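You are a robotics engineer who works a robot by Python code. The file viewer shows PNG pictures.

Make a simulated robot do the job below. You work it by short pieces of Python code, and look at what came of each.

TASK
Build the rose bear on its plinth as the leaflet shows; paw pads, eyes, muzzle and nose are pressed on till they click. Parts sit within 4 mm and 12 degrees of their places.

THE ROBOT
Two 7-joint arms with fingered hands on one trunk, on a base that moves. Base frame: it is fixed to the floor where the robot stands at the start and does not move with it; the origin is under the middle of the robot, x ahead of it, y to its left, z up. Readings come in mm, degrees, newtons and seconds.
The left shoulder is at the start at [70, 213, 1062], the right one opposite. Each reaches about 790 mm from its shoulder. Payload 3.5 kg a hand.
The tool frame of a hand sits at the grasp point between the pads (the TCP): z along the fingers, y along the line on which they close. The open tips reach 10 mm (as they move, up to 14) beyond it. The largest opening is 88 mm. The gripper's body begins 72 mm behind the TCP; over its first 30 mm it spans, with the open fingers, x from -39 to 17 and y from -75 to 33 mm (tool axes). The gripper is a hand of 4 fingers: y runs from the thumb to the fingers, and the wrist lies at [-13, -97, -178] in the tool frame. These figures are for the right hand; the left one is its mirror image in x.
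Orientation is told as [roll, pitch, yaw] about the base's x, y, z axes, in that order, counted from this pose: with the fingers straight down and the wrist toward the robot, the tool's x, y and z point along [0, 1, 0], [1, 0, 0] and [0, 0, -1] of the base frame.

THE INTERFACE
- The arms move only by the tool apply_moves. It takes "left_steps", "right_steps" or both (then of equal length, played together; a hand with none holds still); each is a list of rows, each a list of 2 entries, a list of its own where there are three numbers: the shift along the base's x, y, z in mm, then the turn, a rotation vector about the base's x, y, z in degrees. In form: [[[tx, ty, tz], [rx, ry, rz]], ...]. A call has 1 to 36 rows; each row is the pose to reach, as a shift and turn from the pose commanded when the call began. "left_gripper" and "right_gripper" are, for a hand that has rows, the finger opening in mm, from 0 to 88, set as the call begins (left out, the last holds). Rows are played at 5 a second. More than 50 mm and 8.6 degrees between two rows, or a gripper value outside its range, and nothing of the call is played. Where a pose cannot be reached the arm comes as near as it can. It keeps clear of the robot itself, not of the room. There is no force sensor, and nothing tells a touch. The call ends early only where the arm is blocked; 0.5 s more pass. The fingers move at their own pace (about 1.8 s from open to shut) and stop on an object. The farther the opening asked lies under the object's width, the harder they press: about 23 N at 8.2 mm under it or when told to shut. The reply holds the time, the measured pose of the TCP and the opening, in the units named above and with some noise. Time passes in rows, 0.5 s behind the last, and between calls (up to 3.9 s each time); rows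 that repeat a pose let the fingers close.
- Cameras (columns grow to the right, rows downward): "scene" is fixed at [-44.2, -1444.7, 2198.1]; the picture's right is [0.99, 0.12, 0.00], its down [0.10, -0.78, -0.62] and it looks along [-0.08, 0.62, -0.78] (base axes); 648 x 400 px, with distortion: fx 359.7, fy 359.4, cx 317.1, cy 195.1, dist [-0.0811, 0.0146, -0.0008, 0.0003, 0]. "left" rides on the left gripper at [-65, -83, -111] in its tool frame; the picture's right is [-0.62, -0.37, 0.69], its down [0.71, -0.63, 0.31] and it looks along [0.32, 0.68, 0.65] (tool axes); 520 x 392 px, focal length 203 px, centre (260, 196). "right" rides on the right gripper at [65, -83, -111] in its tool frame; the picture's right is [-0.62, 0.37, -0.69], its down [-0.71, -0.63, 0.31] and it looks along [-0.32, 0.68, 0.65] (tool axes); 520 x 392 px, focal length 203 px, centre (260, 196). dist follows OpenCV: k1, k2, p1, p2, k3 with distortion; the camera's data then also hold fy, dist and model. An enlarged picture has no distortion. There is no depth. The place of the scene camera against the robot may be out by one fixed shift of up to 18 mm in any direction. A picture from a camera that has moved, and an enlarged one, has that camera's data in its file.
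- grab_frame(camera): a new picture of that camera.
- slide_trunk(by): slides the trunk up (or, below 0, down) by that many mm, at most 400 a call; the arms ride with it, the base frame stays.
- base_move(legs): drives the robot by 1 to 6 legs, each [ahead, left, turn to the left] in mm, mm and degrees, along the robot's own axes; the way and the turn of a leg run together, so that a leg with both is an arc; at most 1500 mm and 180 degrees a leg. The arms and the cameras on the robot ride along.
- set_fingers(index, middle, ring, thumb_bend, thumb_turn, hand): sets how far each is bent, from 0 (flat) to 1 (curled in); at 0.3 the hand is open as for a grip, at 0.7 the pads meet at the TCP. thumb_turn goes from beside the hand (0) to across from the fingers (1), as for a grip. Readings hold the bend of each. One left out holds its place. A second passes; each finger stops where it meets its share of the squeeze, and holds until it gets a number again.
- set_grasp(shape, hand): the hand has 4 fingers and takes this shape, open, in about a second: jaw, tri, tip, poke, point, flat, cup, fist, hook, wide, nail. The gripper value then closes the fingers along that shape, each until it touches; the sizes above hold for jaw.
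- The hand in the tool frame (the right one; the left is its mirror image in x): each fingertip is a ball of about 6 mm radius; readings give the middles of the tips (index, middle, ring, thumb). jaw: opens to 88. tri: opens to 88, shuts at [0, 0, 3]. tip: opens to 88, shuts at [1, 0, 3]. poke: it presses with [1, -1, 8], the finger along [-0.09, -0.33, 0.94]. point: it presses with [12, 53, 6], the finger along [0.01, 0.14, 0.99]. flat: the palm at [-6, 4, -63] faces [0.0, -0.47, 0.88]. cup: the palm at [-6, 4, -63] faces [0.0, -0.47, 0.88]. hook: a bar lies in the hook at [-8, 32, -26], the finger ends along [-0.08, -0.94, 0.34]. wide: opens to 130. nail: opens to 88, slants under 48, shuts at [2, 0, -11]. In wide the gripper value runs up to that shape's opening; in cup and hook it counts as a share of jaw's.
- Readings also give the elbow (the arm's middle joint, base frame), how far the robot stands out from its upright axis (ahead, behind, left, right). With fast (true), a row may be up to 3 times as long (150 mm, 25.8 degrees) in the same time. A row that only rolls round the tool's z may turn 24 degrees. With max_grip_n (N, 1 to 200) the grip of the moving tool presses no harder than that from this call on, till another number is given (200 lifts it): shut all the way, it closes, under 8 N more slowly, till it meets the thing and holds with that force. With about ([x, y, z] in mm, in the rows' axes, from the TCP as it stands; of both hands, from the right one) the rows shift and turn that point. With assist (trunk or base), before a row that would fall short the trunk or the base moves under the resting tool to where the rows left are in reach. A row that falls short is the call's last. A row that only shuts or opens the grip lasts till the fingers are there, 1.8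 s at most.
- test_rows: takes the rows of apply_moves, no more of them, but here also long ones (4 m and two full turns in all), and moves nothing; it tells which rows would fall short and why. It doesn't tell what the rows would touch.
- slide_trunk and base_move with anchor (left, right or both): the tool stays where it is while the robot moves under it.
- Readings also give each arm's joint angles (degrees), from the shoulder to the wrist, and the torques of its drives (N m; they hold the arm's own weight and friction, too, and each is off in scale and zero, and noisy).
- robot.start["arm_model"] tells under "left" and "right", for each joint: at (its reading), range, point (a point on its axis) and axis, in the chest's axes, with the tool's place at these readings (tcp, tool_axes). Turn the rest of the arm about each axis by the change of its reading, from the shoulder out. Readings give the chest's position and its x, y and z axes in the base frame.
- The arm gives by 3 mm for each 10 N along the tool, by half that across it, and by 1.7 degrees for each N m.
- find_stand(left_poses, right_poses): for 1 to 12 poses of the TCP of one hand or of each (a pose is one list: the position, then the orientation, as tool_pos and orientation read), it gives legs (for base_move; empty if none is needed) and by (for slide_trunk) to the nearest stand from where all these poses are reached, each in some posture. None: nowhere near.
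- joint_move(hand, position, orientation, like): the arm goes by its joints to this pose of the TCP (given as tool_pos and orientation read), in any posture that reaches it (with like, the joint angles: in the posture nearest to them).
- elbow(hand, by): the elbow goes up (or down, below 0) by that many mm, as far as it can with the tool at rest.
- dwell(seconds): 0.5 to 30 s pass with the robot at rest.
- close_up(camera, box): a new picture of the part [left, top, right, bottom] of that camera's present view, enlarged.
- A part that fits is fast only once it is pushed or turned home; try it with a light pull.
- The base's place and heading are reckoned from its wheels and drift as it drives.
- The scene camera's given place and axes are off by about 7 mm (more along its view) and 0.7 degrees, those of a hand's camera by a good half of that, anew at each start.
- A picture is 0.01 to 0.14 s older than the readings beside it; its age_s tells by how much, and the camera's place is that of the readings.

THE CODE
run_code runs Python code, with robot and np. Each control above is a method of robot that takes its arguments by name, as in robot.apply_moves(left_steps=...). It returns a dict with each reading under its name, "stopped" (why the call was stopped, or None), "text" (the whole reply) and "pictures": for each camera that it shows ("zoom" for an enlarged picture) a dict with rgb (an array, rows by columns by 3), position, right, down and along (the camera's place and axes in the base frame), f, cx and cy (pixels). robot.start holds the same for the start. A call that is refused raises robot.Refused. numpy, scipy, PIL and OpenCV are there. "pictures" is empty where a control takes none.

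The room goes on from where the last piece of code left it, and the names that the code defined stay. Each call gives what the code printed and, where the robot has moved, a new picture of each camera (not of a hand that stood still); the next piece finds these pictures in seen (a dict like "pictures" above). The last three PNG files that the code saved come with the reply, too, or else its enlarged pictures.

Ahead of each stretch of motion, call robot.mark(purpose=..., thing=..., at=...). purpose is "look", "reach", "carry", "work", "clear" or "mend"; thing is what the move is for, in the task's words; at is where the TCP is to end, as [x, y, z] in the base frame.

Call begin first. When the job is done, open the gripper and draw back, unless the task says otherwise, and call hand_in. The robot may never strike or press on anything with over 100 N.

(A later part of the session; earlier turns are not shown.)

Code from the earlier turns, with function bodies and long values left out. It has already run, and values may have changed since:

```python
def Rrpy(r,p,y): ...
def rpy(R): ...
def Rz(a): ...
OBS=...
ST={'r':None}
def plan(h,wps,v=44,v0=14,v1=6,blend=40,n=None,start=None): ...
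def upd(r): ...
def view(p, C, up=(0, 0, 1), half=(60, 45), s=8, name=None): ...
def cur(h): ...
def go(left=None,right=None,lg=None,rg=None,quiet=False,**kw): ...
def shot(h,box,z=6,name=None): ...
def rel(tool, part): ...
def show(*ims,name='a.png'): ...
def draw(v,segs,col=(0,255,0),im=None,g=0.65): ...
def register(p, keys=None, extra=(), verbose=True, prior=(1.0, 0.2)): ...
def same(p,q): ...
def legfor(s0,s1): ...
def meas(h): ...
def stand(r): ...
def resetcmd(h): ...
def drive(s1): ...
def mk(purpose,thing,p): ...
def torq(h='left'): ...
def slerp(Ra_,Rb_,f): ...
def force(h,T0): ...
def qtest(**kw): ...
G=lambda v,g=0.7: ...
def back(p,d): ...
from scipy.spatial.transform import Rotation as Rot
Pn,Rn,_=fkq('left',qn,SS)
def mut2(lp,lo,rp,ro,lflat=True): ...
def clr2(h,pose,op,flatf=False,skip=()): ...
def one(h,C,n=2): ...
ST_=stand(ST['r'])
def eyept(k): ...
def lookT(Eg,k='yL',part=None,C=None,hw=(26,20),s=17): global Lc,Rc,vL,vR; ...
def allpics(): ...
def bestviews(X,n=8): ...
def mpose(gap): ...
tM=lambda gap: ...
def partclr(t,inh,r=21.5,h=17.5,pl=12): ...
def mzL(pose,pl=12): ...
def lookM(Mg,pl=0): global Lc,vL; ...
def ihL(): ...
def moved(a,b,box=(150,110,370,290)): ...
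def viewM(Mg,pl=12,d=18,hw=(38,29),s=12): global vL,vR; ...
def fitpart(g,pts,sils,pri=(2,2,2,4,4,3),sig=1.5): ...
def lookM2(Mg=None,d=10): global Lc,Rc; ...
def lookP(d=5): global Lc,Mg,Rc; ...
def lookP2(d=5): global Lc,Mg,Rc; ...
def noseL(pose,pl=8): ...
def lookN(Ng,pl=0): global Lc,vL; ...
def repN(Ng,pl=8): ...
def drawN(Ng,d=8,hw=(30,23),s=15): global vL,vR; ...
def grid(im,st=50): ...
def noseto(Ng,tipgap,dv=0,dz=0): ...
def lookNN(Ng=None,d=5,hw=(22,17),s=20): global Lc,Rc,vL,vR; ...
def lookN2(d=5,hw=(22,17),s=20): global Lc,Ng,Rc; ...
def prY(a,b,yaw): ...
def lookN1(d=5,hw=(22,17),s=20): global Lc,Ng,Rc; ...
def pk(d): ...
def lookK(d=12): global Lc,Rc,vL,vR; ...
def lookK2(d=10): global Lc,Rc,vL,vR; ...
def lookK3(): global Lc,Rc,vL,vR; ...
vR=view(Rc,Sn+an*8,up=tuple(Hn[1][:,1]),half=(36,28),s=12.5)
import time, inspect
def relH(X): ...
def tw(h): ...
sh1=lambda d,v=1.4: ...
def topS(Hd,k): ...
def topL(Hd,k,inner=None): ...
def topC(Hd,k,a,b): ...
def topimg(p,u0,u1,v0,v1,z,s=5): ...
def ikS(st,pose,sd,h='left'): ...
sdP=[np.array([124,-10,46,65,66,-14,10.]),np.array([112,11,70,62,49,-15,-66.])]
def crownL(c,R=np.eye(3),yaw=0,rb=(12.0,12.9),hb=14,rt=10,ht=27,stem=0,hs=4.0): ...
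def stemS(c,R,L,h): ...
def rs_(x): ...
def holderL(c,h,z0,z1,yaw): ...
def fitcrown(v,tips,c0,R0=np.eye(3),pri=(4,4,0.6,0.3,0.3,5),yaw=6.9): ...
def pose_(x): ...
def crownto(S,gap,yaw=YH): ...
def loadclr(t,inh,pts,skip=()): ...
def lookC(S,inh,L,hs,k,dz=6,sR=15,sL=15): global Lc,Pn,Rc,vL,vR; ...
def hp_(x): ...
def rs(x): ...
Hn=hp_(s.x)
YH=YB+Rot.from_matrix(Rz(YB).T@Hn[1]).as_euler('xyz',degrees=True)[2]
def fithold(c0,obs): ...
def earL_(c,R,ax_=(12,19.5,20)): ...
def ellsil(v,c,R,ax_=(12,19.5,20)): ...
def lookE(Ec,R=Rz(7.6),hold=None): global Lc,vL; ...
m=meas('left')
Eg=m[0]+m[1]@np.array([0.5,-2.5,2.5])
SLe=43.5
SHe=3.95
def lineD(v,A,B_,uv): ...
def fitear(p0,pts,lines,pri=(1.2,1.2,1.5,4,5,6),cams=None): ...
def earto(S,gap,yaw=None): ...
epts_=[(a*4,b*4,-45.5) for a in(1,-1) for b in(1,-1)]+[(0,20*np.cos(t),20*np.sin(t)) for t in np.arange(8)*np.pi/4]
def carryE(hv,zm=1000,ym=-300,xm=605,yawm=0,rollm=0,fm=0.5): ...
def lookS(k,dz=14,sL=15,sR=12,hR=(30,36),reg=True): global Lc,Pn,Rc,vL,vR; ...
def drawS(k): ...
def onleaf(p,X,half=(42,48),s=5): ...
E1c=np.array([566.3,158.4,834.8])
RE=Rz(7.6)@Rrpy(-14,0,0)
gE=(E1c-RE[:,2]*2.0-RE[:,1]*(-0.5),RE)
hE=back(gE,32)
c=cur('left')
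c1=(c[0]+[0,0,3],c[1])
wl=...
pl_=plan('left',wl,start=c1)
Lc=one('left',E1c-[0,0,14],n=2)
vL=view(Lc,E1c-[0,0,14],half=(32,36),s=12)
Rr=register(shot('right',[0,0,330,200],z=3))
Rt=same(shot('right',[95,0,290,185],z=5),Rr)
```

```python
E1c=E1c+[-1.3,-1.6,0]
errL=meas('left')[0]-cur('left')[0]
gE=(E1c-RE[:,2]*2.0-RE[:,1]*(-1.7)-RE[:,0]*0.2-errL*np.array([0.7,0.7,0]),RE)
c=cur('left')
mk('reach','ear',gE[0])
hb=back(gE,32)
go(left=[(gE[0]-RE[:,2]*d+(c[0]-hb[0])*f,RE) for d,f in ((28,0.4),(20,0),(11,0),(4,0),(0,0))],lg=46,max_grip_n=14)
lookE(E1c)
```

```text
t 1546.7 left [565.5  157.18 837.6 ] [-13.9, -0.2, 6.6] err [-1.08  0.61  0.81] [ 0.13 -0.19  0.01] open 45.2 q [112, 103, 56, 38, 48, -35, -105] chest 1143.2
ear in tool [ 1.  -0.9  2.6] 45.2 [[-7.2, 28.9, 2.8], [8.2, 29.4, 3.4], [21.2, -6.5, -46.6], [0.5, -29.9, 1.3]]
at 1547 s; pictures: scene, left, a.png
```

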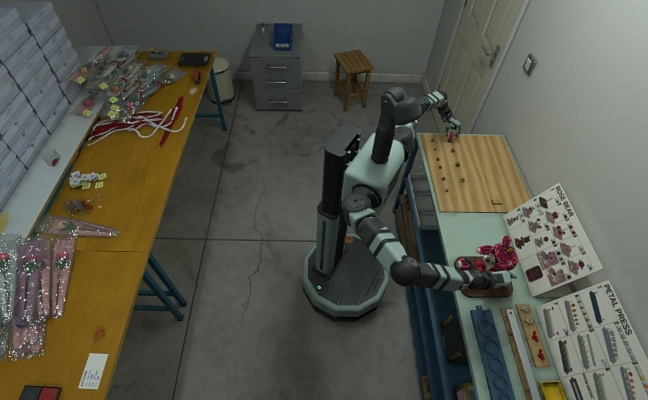

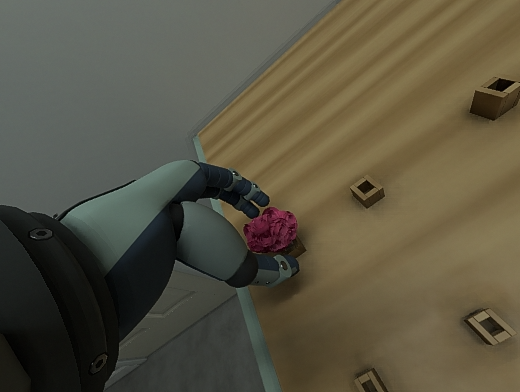

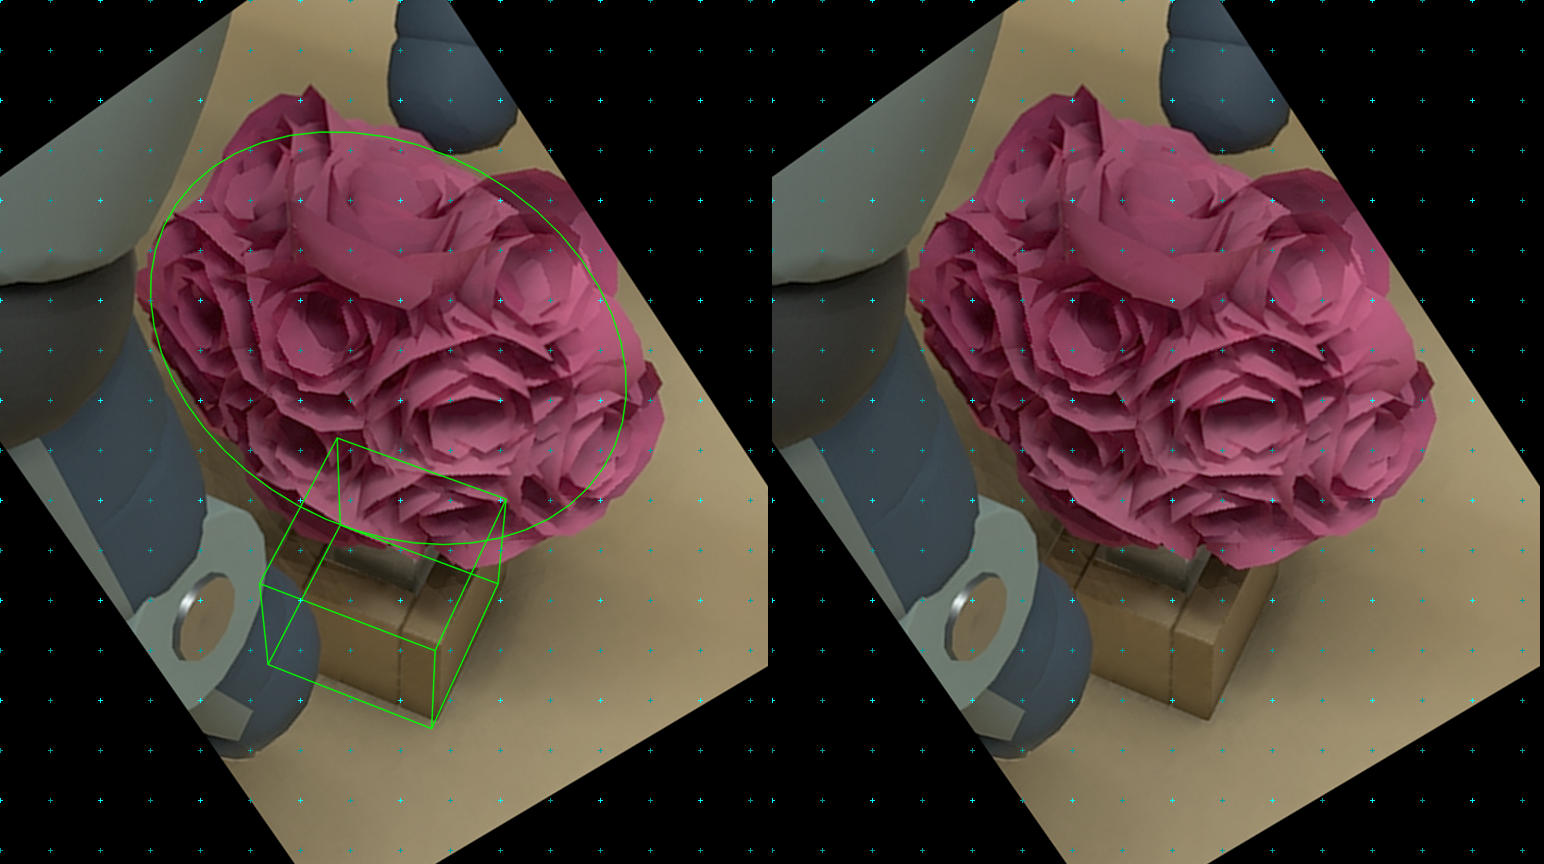

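```python
c=cur('left')
go(left=[(c[0]+[1.3,0.8,0],c[1])],lg=0,max_grip_n=14)
print(ST['r']['left_opening'],ST['r']['left_fingertips']); assert 9<ST['r']['left_opening']<24
c=cur('left')
mk('carry','ear',c[0]+[0,0,34])
go(left=[(c[0]+[dx,0,z],c[1]) for dx,z in ((0.2,2),(0.4,6),(0.6,12),(0.6,19),(0.6,27),(0.6,34))])
m=meas('left'); Eg=m[0]+m[1]@np.array([0.5,-2.5,2.5])
Lc=one('left',Eg-[0,0,14],n=3); Lh=Lc
vL=view(Lc,Eg-[0,0,14],half=(30,34),s=14)
show(grid(G(vL,0.6))); print(ST['r']['left_opening'],ST['r']['left_fingertips'])
```

```text
t 1547.3 left [567.29 157.51 837.8 ] [-13.9, -0.2, 6.6] err [-0.58  0.14  1.01] [ 0.13 -0.19  0.01] open 37.1 q [112, 102, 55, 38, 47, -35, -105] chest 1143.2
37.1 [[-6.1, 23.5, 2.8], [7.5, 23.4, 3.0], [21.2, -6.5, -46.6], [0.5, -24.9, 2.1]]
Traceback (most recent call last):
  File "code719", line 3, in <module>
    print(ST['r']['left_opening'],ST['r']['left_fingertips']); assert 9<ST['r']['left_opening']<24
                                                                      ^^^^^^^^^^^^^^^^^^^^^^^^^^^^
AssertionError
at 1548 s; pictures: scene, left
```

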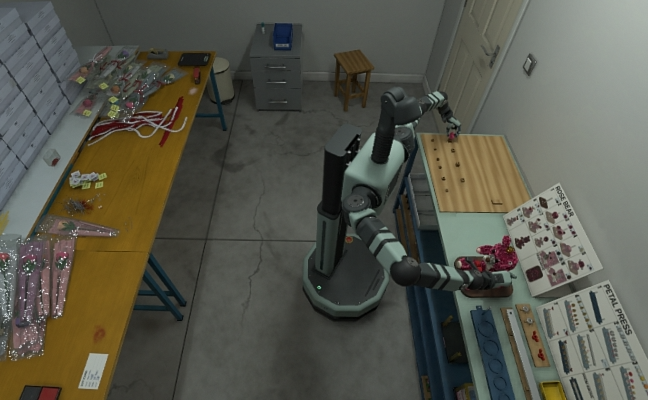

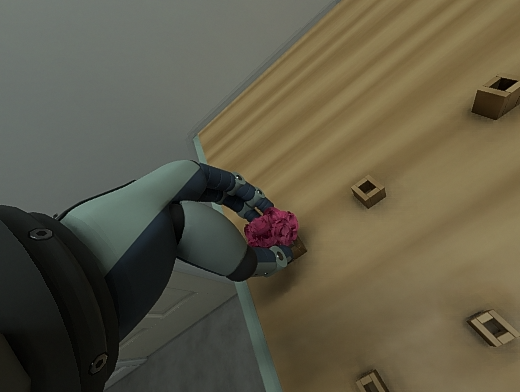

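```python
go(left=[cur('left')],lg=0,max_grip_n=14)
print(ST['r']['left_opening'],ST['r']['left_fingertips']); assert 9<ST['r']['left_opening']<24
c=cur('left')
mk('carry','ear',c[0]+[0,0,34])
go(left=[(c[0]+[dx,0,z],c[1]) for dx,z in ((0.2,2),(0.4,6),(0.6,12),(0.6,19),(0.6,27),(0.6,34))])
m=meas('left'); Eg=m[0]+m[1]@np.array([0.5,-2.5,2.5])
Lc=one('left',Eg-[0,0,14],n=3); Lh=Lc
vL=view(Lc,Eg-[0,0,14],half=(30,34),s=14)
show(grid(G(vL,0.6))); print(ST['r']['left_opening'],ST['r']['left_fingertips'])
```

```text
t 1548.5 left [567.19 157.61 837.8 ] [-13.9, -0.2, 6.6] err [-0.69  0.24  1.01] [ 0.13 -0.19  0.01] open 18.5 q [112, 102, 55, 38, 47, -35, -105] chest 1143.2
18.5 [[-6.8, 13.2, 3.1], [7.1, 13.1, 4.5], [20.8, -5.5, -47.8], [0.4, -17.4, 2.3]]
t 1550.2 left [566.98 158.   871.7 ] [-13.9, -0.2, 6.6] err [-1.49  0.64  0.91] [ 0.13 -0.19  0.01] open 15.8 q [105, 102, 71, 36, 58, -32, -112] chest 1143.2
15.8 [[-6.8, 13.2, 3.1], [6.5, 12.1, 3.3], [21.8, -4.3, -55.9], [-0.1, -17.6, 2.9]]
at 1550 s; pictures: scene, left, a.png
```

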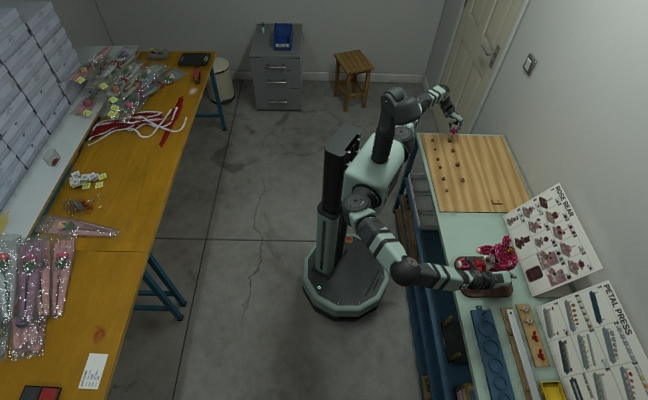

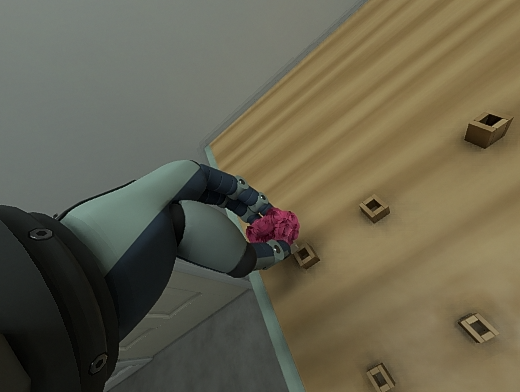

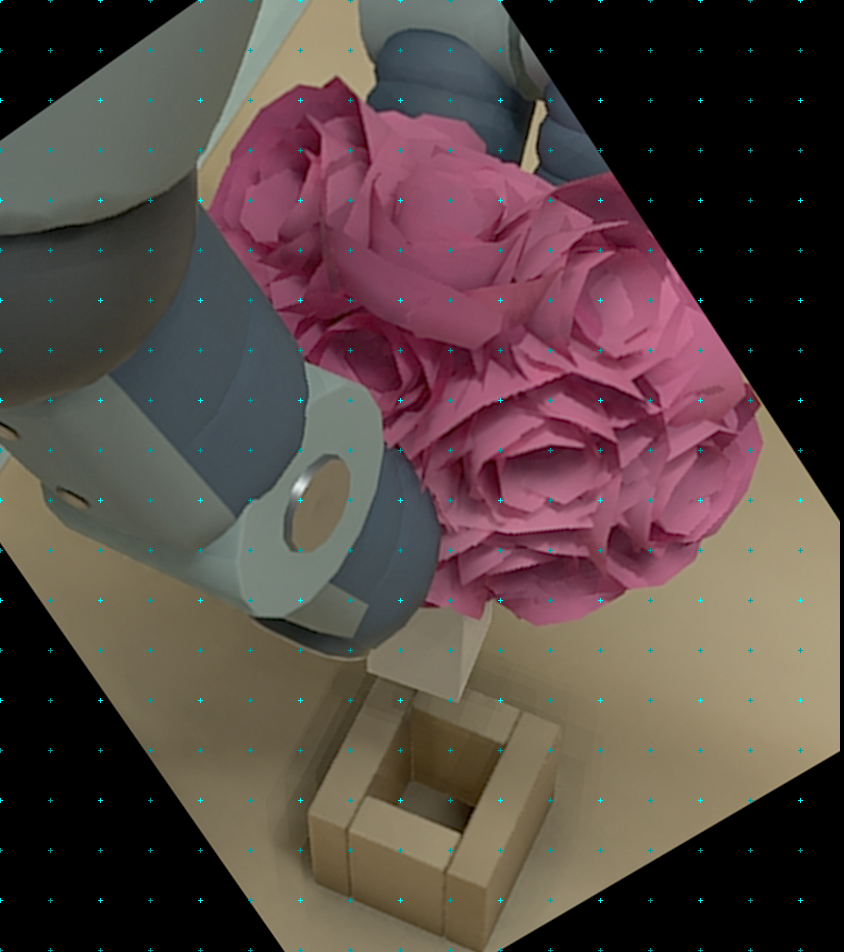

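```python
tool=Lh['tool']; h=SHe
p0=(tool[0]+tool[1]@np.array([-0.8,-2.0,3.6]),Rz(7.6))
pe=fitear(p0,[(vL,(-h,-h,-SLe),(458,703)),(vL,(-h,h,-SLe),(367,669))],[(vL,(-h,-h,-SLe),(h,-h,-SLe),(491,620))])
INE=rel(tool,pe); print(np.round(INE[0],1))
SeR=topS(Hn,'eR'); hv_=earto(SeR,11); print(hv_[0],rpy(hv_[1]))
seat=earto(SeR,-16)
for hd in(-23.4,-30,-34,-38): print(hd,[ikS((ST_[0],ST_[1],hd,1144),p,sdP) for p in(hv_,seat)])
print('clear at seat',clr2('left',seat,15),clr2('left',seat,46),[clr2('left',seat,46,skip=tuple(k for k in OBS if k!=kk)) for kk in('crownH','earLH','head')],mut2(seat,46,cur('right'),88,False),mut2(hv_,46,cur('right'),88,False))
import dis
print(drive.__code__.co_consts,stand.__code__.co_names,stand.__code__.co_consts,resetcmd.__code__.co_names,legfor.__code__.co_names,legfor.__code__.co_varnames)
dis.dis(drive)
```

```text
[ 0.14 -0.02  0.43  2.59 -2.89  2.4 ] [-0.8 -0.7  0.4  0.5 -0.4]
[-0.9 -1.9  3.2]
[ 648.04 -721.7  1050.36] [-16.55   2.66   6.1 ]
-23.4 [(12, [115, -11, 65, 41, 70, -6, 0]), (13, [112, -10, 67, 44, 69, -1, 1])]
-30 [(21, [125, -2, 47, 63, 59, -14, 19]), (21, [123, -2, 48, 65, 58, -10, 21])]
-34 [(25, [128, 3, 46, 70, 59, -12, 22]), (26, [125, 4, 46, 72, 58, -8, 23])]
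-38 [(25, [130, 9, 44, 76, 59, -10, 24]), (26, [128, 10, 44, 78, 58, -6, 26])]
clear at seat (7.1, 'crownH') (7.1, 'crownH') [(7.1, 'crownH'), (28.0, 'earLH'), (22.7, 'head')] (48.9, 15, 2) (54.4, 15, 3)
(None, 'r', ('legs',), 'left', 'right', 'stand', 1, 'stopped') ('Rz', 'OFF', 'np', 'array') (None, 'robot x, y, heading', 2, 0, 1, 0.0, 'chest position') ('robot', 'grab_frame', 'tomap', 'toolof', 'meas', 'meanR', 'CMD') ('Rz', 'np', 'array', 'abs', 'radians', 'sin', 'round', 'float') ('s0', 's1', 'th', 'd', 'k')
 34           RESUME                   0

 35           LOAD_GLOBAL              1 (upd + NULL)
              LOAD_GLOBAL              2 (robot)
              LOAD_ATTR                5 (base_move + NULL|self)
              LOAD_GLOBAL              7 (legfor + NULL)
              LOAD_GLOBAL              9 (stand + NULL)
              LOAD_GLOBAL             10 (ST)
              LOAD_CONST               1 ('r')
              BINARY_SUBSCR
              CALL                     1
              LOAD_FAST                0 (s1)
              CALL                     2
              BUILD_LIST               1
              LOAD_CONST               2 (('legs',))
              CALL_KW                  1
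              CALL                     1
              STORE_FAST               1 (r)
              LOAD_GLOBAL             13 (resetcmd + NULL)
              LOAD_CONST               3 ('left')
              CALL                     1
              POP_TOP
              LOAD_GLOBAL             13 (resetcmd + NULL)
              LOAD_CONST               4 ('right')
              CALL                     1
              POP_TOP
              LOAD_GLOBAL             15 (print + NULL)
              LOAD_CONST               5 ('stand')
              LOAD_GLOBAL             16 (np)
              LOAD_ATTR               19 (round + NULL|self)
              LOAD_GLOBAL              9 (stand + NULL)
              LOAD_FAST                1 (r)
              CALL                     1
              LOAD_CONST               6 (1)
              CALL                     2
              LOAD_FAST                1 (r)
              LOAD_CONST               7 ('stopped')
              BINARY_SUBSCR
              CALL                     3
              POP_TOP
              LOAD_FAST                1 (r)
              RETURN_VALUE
at 1550 s; pictures: none, as the robot has not moved
```

```python
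c=cur('left')
def carryR(hv,du,dz,zm=962,xm=615):
    Rm=Rz(-6)@Rot.from_rotvec(Rz(8)@np.array([np.radians(-3),0,0])).as_matrix()@slerp(c[1],hv[1],0.5)
    o=lambda a,b,z:(hv[0]+Rz(YH)@np.array([a,b,z]),hv[1])
    return [(c[0]+[0,-12,25],c[1]),(np.array([xm,-310,zm],float),Rm),(o(du,140,dz)[0],slerp(Rm,hv[1],0.85)),o(du,25,dz+4),o(-6,-2,9),hv]
for du,dz in ((-55,18),(-48,22),(-60,12),(0,58)):
    p_=plan('left',carryR(hv_,du,dz),blend=30)
    print(du,dz,len(p_),qtest(left=p_+[earto(SeR,-3),earto(SeR,-19)]),min(loadclr(p,INE,epts_,('ear1',)) for p in p_[:-2]),min(clr2('left',p,18,skip=('ear1',)) for p in p_),min(mut2(p,18,cur('right'),88,False)[0] for p in p_))
print([loadclr(p,INE,epts_,('ear1',)) for p in plan('left',carryR(hv_,-55,18),blend=30)[-9:]])
```

```text
-55 18 26 (True, 'test: every row is in reach') (14.7, 'head') (25.2, 'crownH') 55.3
-48 22 26 (True, 'test: every row is in reach') (15.1, 'head') (25.2, 'crownH') 55.3
-60 12 26 (True, 'test: every row is in reach') (14.1, 'head') (25.2, 'crownH') 55.3
0 58 26 (True, 'test: every row is in reach') (12.7, 'crownH') (25.2, 'crownH') 55.3
[(86.8, 'earLH'), (64.2, 'earLH'), (48.1, 'earLH'), (39.0, 'earLH'), (34.9, 'head'), (22.4, 'head'), (14.7, 'head'), (9.6, 'head'), (5.0, 'head')]
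at 1550 s; pictures: scene
```

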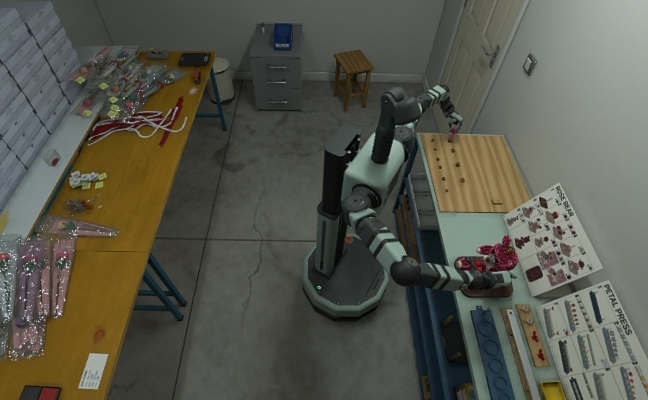

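```python
pl_=plan('left',carryR(hv_,-55,18),blend=30)
mk('carry','ear',hv_[0])
go(left=pl_)
print(ST['r']['stopped'])
Lr=register(shot('left',[60,0,520,215],z=3)); Rr=register(shot('right',[0,0,330,200],z=3))
lookS('eR',dz=11,sL=26,sR=17,hR=(22,26))
```

```text
t 1556.7 left [ 647.58 -721.91 1050.5 ] [-16.4, 2.6, 5.1] err [-0.46 -0.21  0.14] [ 0.16 -0.04 -0.  ] open 15.2 q [122, -12, 51, 52, 60, -16, 14] chest 1143.8
None
reg left 322 d [-1.45 -0.38 -0.79 -0.05  0.05 -0.04] rms 0.06 true-cmd [-2.02 -0.56 -1.01] [ 0.05 -0.01 -0.03]
reg right 176 d [-1.62 -1.02 -0.85 -0.1   0.07  0.04] rms 0.05 true-cmd [-3.18 -1.72 -1.5 ] [ 0.07  0.18 -0.08]
shoulder-socket [-2.06 -0.21 11.99] [ 0.   0.6 -0. ] 15.2 [[-7.4, 10.9, 4.0], [6.5, 12.1, 3.3], [21.8, -4.3, -55.9], [-0.1, -17.6, 2.9]]
at 1557 s; pictures: scene, left, a.png, b.png
```

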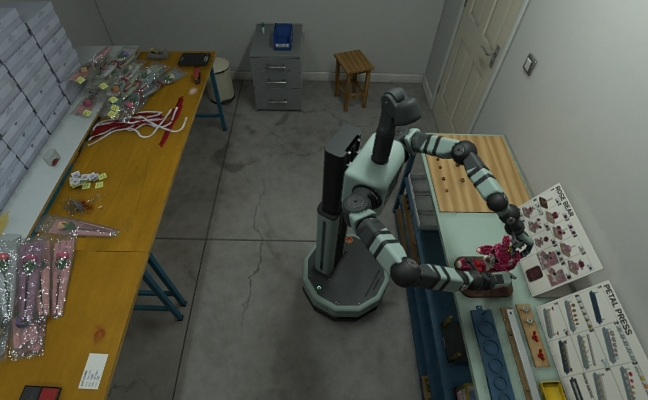

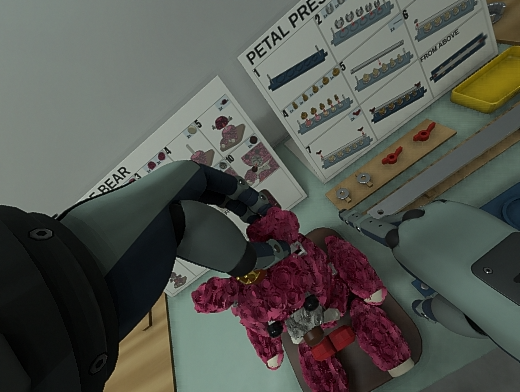

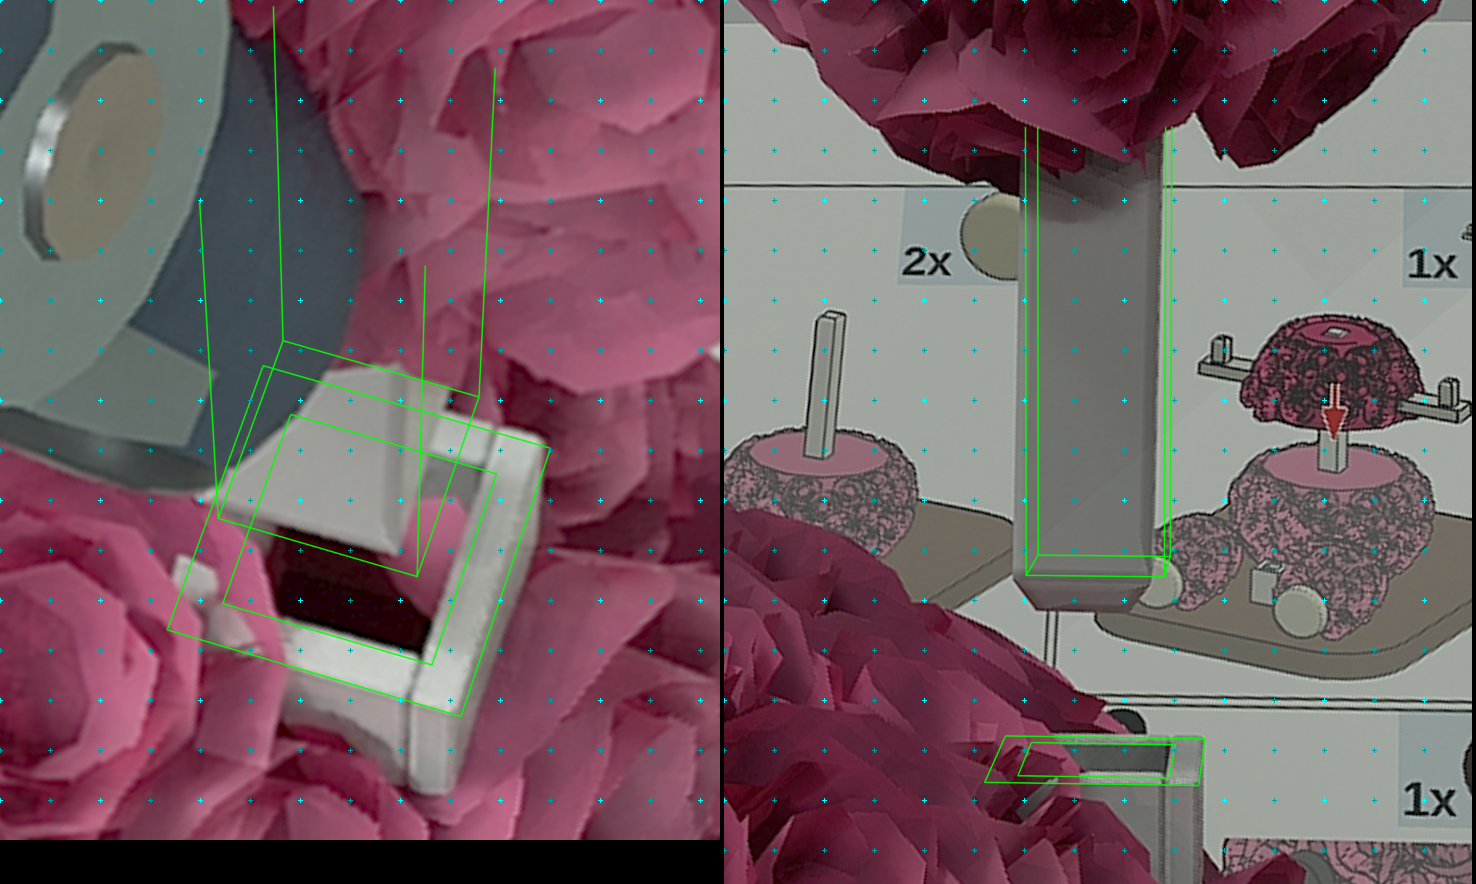

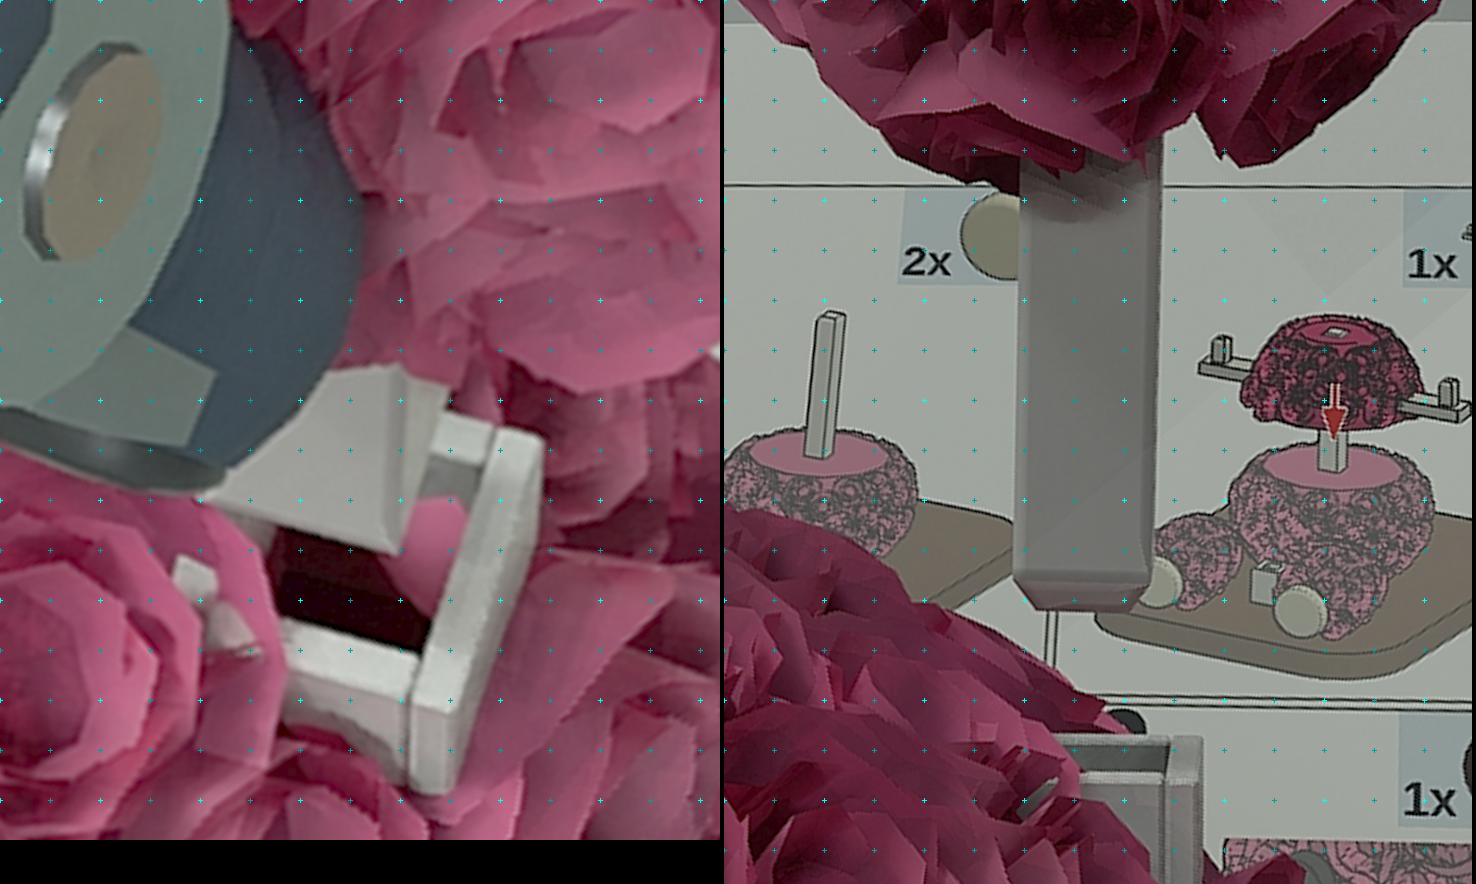

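```python
h=SHe
pe=fitear(Pn,[(vL,(-h,-h,-SLe),(398,556)),(vL,(-h,h,-SLe),(198,499)),(vR,(-h,h,-SLe),(290,580)),(vR,(-h,-h,-SLe),(425,581))],
 [(vL,(-h,-h,-SLe),(h,-h,-SLe),(447,395)),(vR,(-h,h,-SLe),(-h,h,0),(296,170)),(vR,(h,-h,-SLe),(h,-h,0),(439,170)),(vR,(h,-h,-SLe),(h,-h,0),(431,545))],pri=(0.8,0.6,1.0,3,3,4))
INE=rel(Lc['tool'],pe); Pn=pe; drawS('eR')
```

```text
[ 0.01 -0.13 -0.31  1.54 -0.93  1.26] [ 0.5 -0.2  1.1  0.7 -3.9 -2.7 -1.4  1.  -2.6  0.3  0.1  3.1]
shoulder-socket [-1.37  0.83 11.7 ] [ 1.6 -0.3  1.2] 15.2 [[-7.4, 10.9, 4.0], [6.5, 12.1, 3.3], [21.8, -4.3, -55.9], [-0.1, -17.6, 2.9]]
at 1557 s; pictures: a.png, b.png
```

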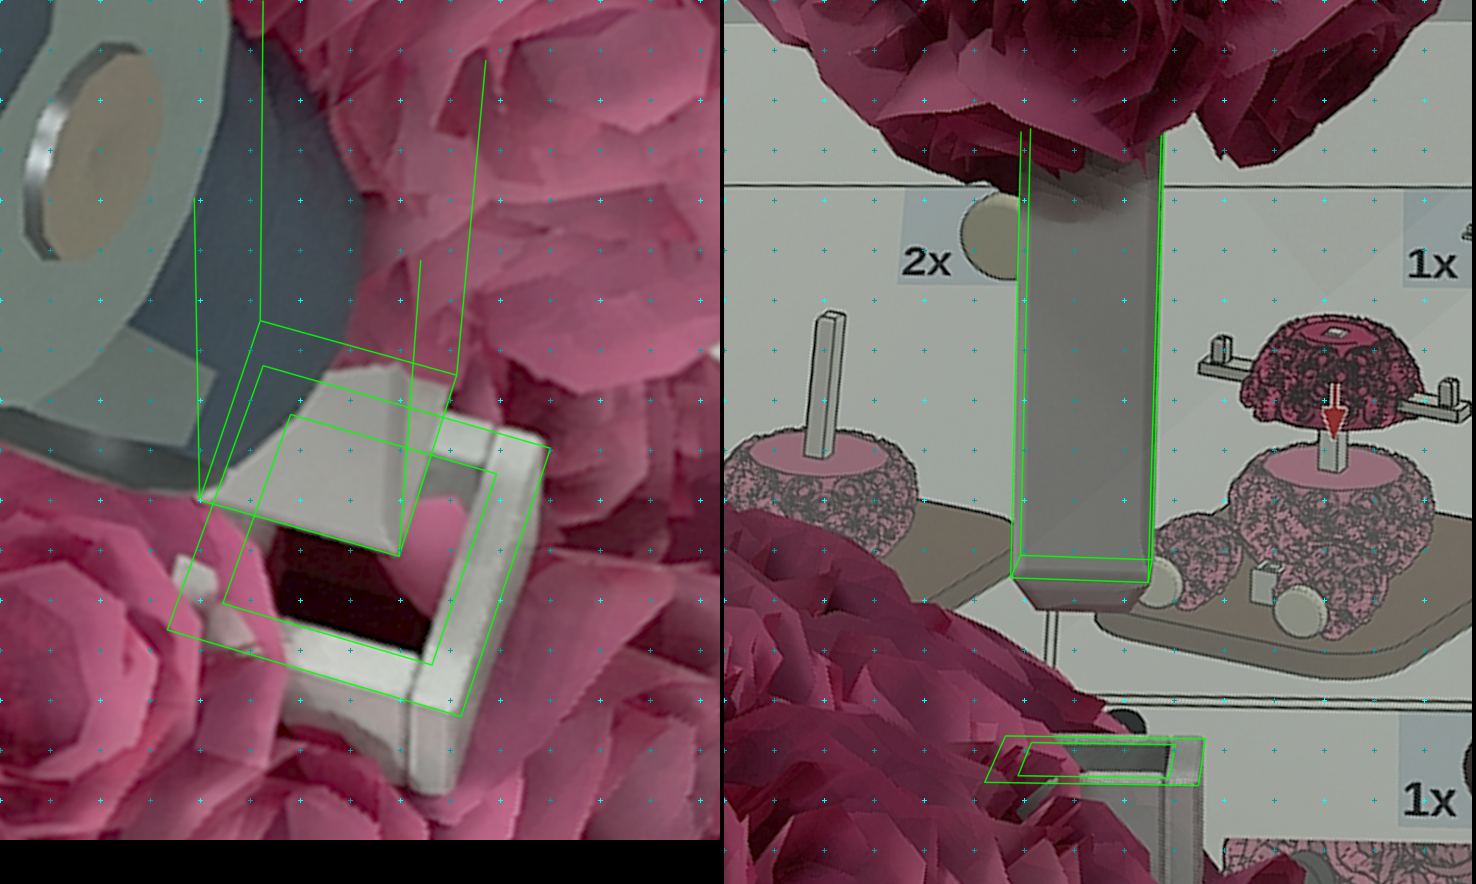

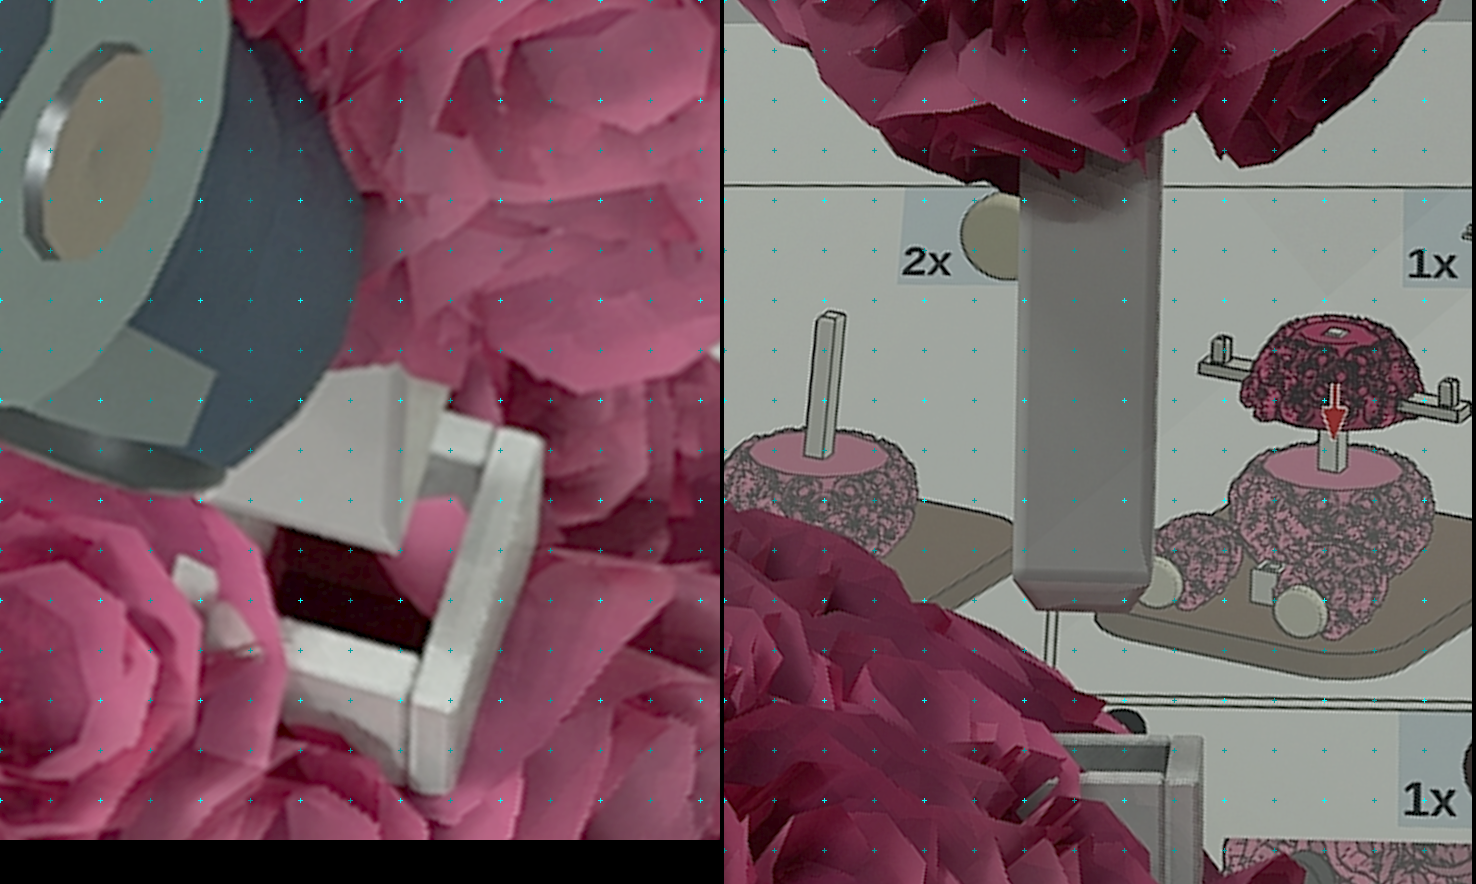

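```python
c=cur('left'); m=Lc['tool']; tipw=Pn[0]-Pn[1][:,2]*SLe
def adj(f,z):
    Rd=Rot.from_rotvec(Rz(YH)@np.radians([-1.3,0,-1.0])*f).as_matrix()
    newp=tipw+Rd@(m[0]-tipw)+Rz(YH)@np.array([1.45,-0.7,0])*f+[0,0,-z]
    return (c[0]+newp-m[0],Rd@c[1])
mk('carry','ear',adj(1,8.4)[0])
go(left=[adj(0.55,2.6),adj(1,6),adj(1,8.4)])
Lr=register(shot('left',[60,0,520,215],z=3)); Rr=register(shot('right',[0,0,330,200],z=3))
lookS('eR',dz=7,sL=26,sR=17,hR=(22,26))
```

```text
t 1557.6 left [ 649.85 -720.47 1040.6 ] [-17.8, 2.7, 4.2] err [ 0.41  0.68 -1.33] [0.04 0.11 0.16] open 15.2 q [121, -9, 54, 55, 60, -12, 13] chest 1143.6
reg left 331 d [-1.53 -0.11 -0.93  0.05  0.01 -0.04] rms 0.06 true-cmd [-1.57  0.23 -1.18] [0.1  0.   0.14]
reg right 157 d [-1.61 -1.   -0.89 -0.1   0.07  0.05] rms 0.05 true-cmd [-3.24 -1.98 -1.66] [ 0.08  0.18 -0.06]
shoulder-socket [0.64 0.88 3.13] [ 0.3 -0.3  0.4] 15.2 [[-7.4, 10.9, 4.0], [6.5, 12.1, 3.3], [21.8, -4.3, -55.9], [-0.1, -17.6, 2.9]]
at 1558 s; pictures: scene, left, a.png, b.png
```

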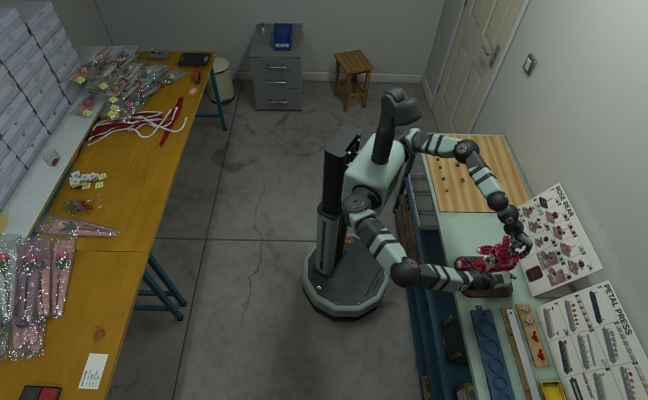

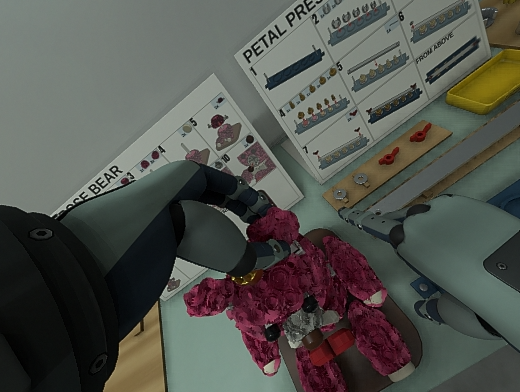

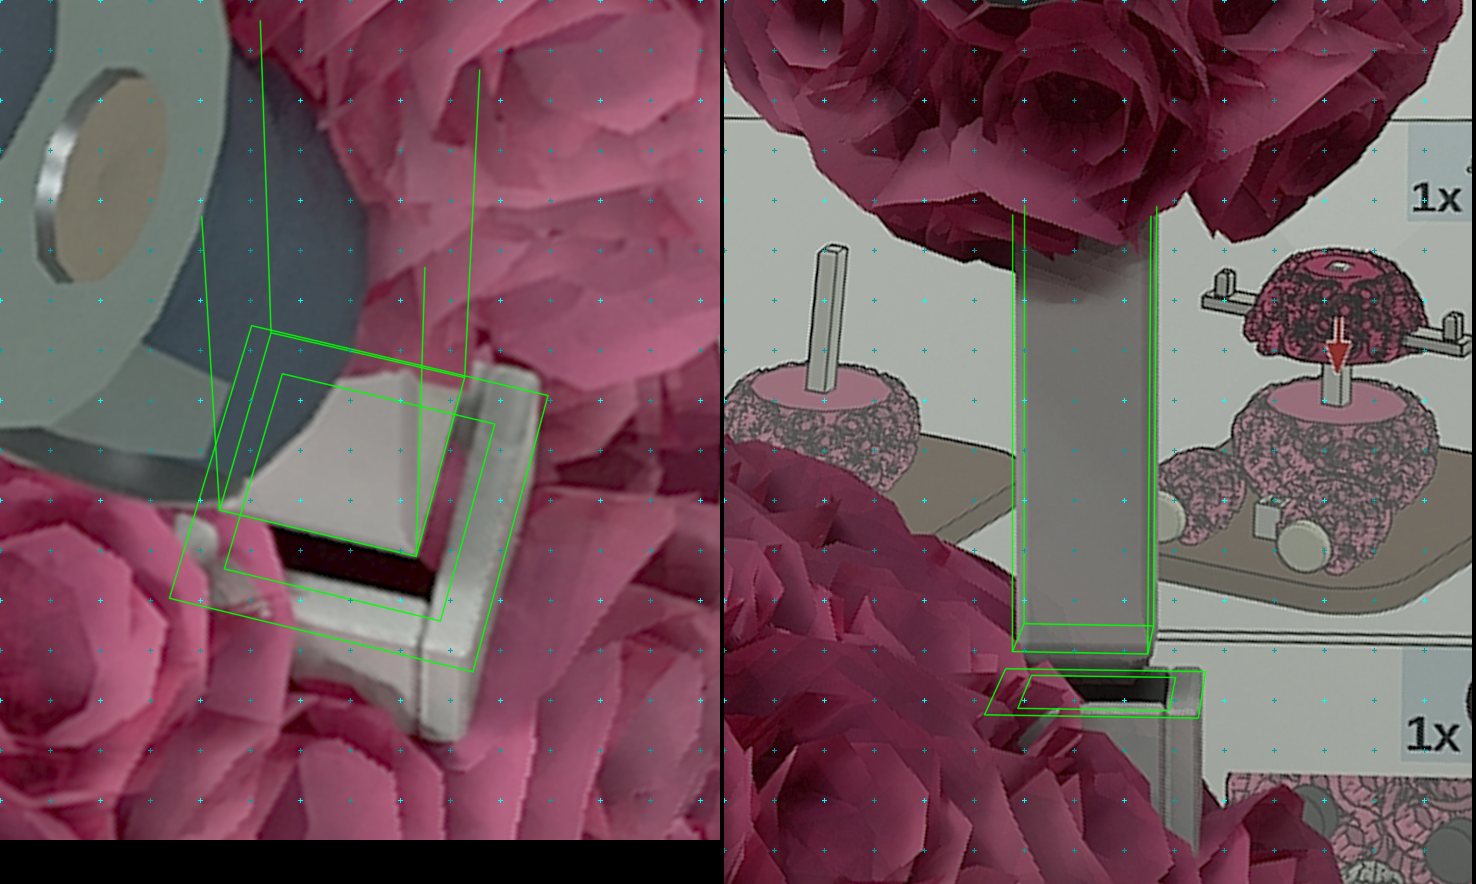

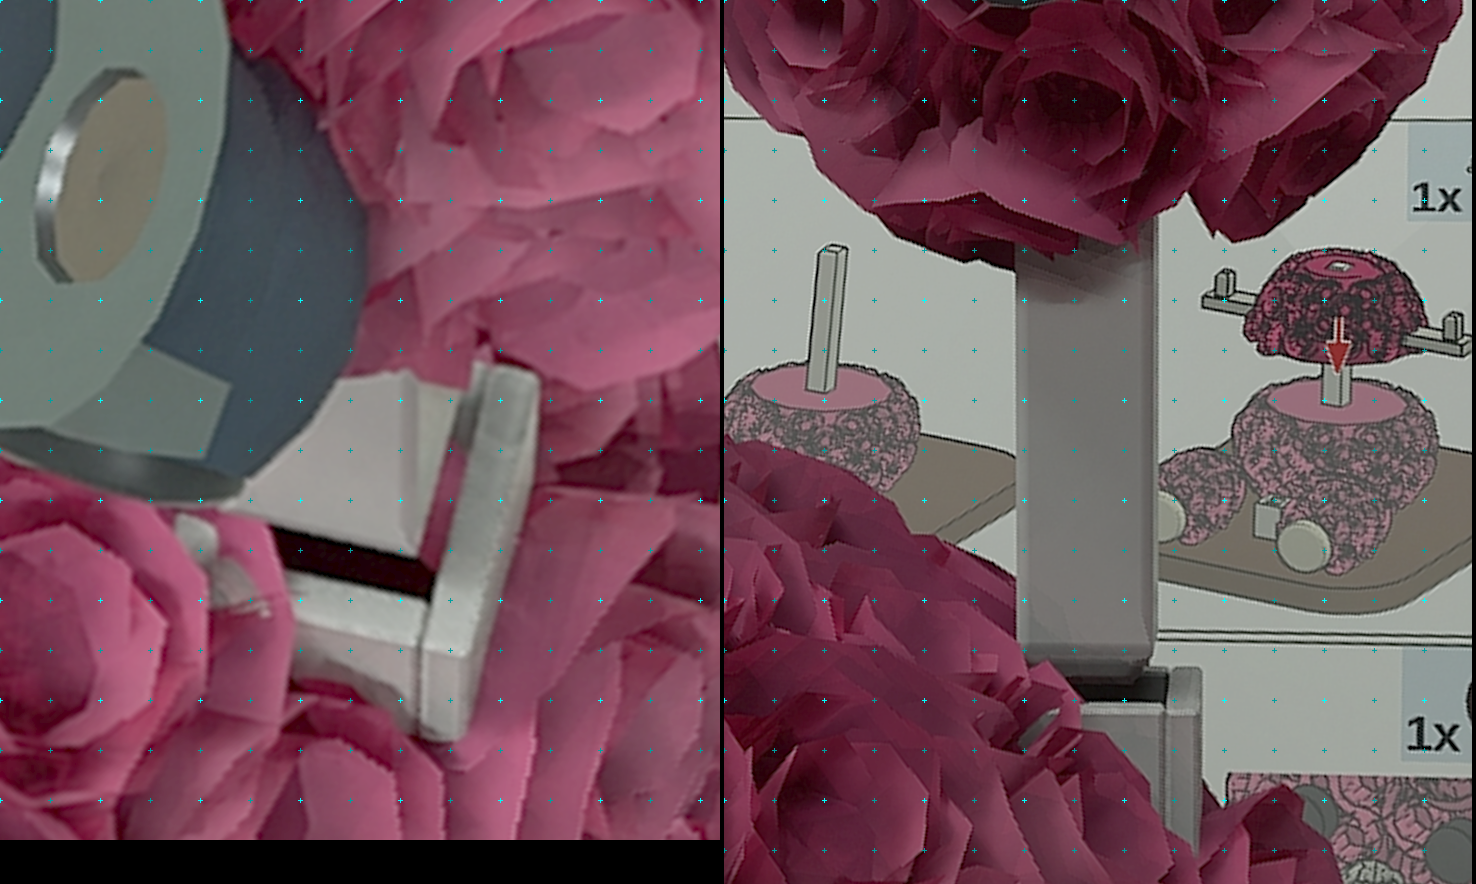

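```python
c=cur('left'); T0L=torq('left')
mk('carry','ear',c[0]+[0,0,-18])
go(left=[(c[0]+Rz(YH)@np.array([0,-0.3,0])+[0,0,-z],c[1]) for z in (1.8,4.2,7.2,10)])
Fz=force('left',T0L); print(Fz, meas('left')[0]-cur('left')[0])
Lr=register(shot('left',[60,0,520,215],z=3))
lookS('eR',dz=7,sL=20,sR=17,hR=(22,26))
```

```text
t 1558.6 left [ 649.36 -720.88 1032.2 ] [-17.8, 2.7, 4.2] err [-0.12  0.57  0.27] [0.04 0.11 0.16] open 15.2 q [120, -9, 54, 56, 59, -10, 14] chest 1143.7
[-0.1 -0.1  0.1] [-0.12  0.57  0.27]
reg left 328 d [-1.23 -0.02 -0.95  0.03  0.02 -0.02] rms 0.06 true-cmd [-1.67  0.35 -0.44] [0.15 0.03 0.1 ]
shoulder-socket [ 0.54  0.75 -6.13] [ 0.4 -0.3  0.4] 15.2 [[-7.4, 10.9, 4.0], [6.5, 12.1, 3.3], [21.8, -4.3, -55.9], [-0.1, -17.6, 2.9]]
at 1559 s; pictures: scene, left, a.png, b.png
```

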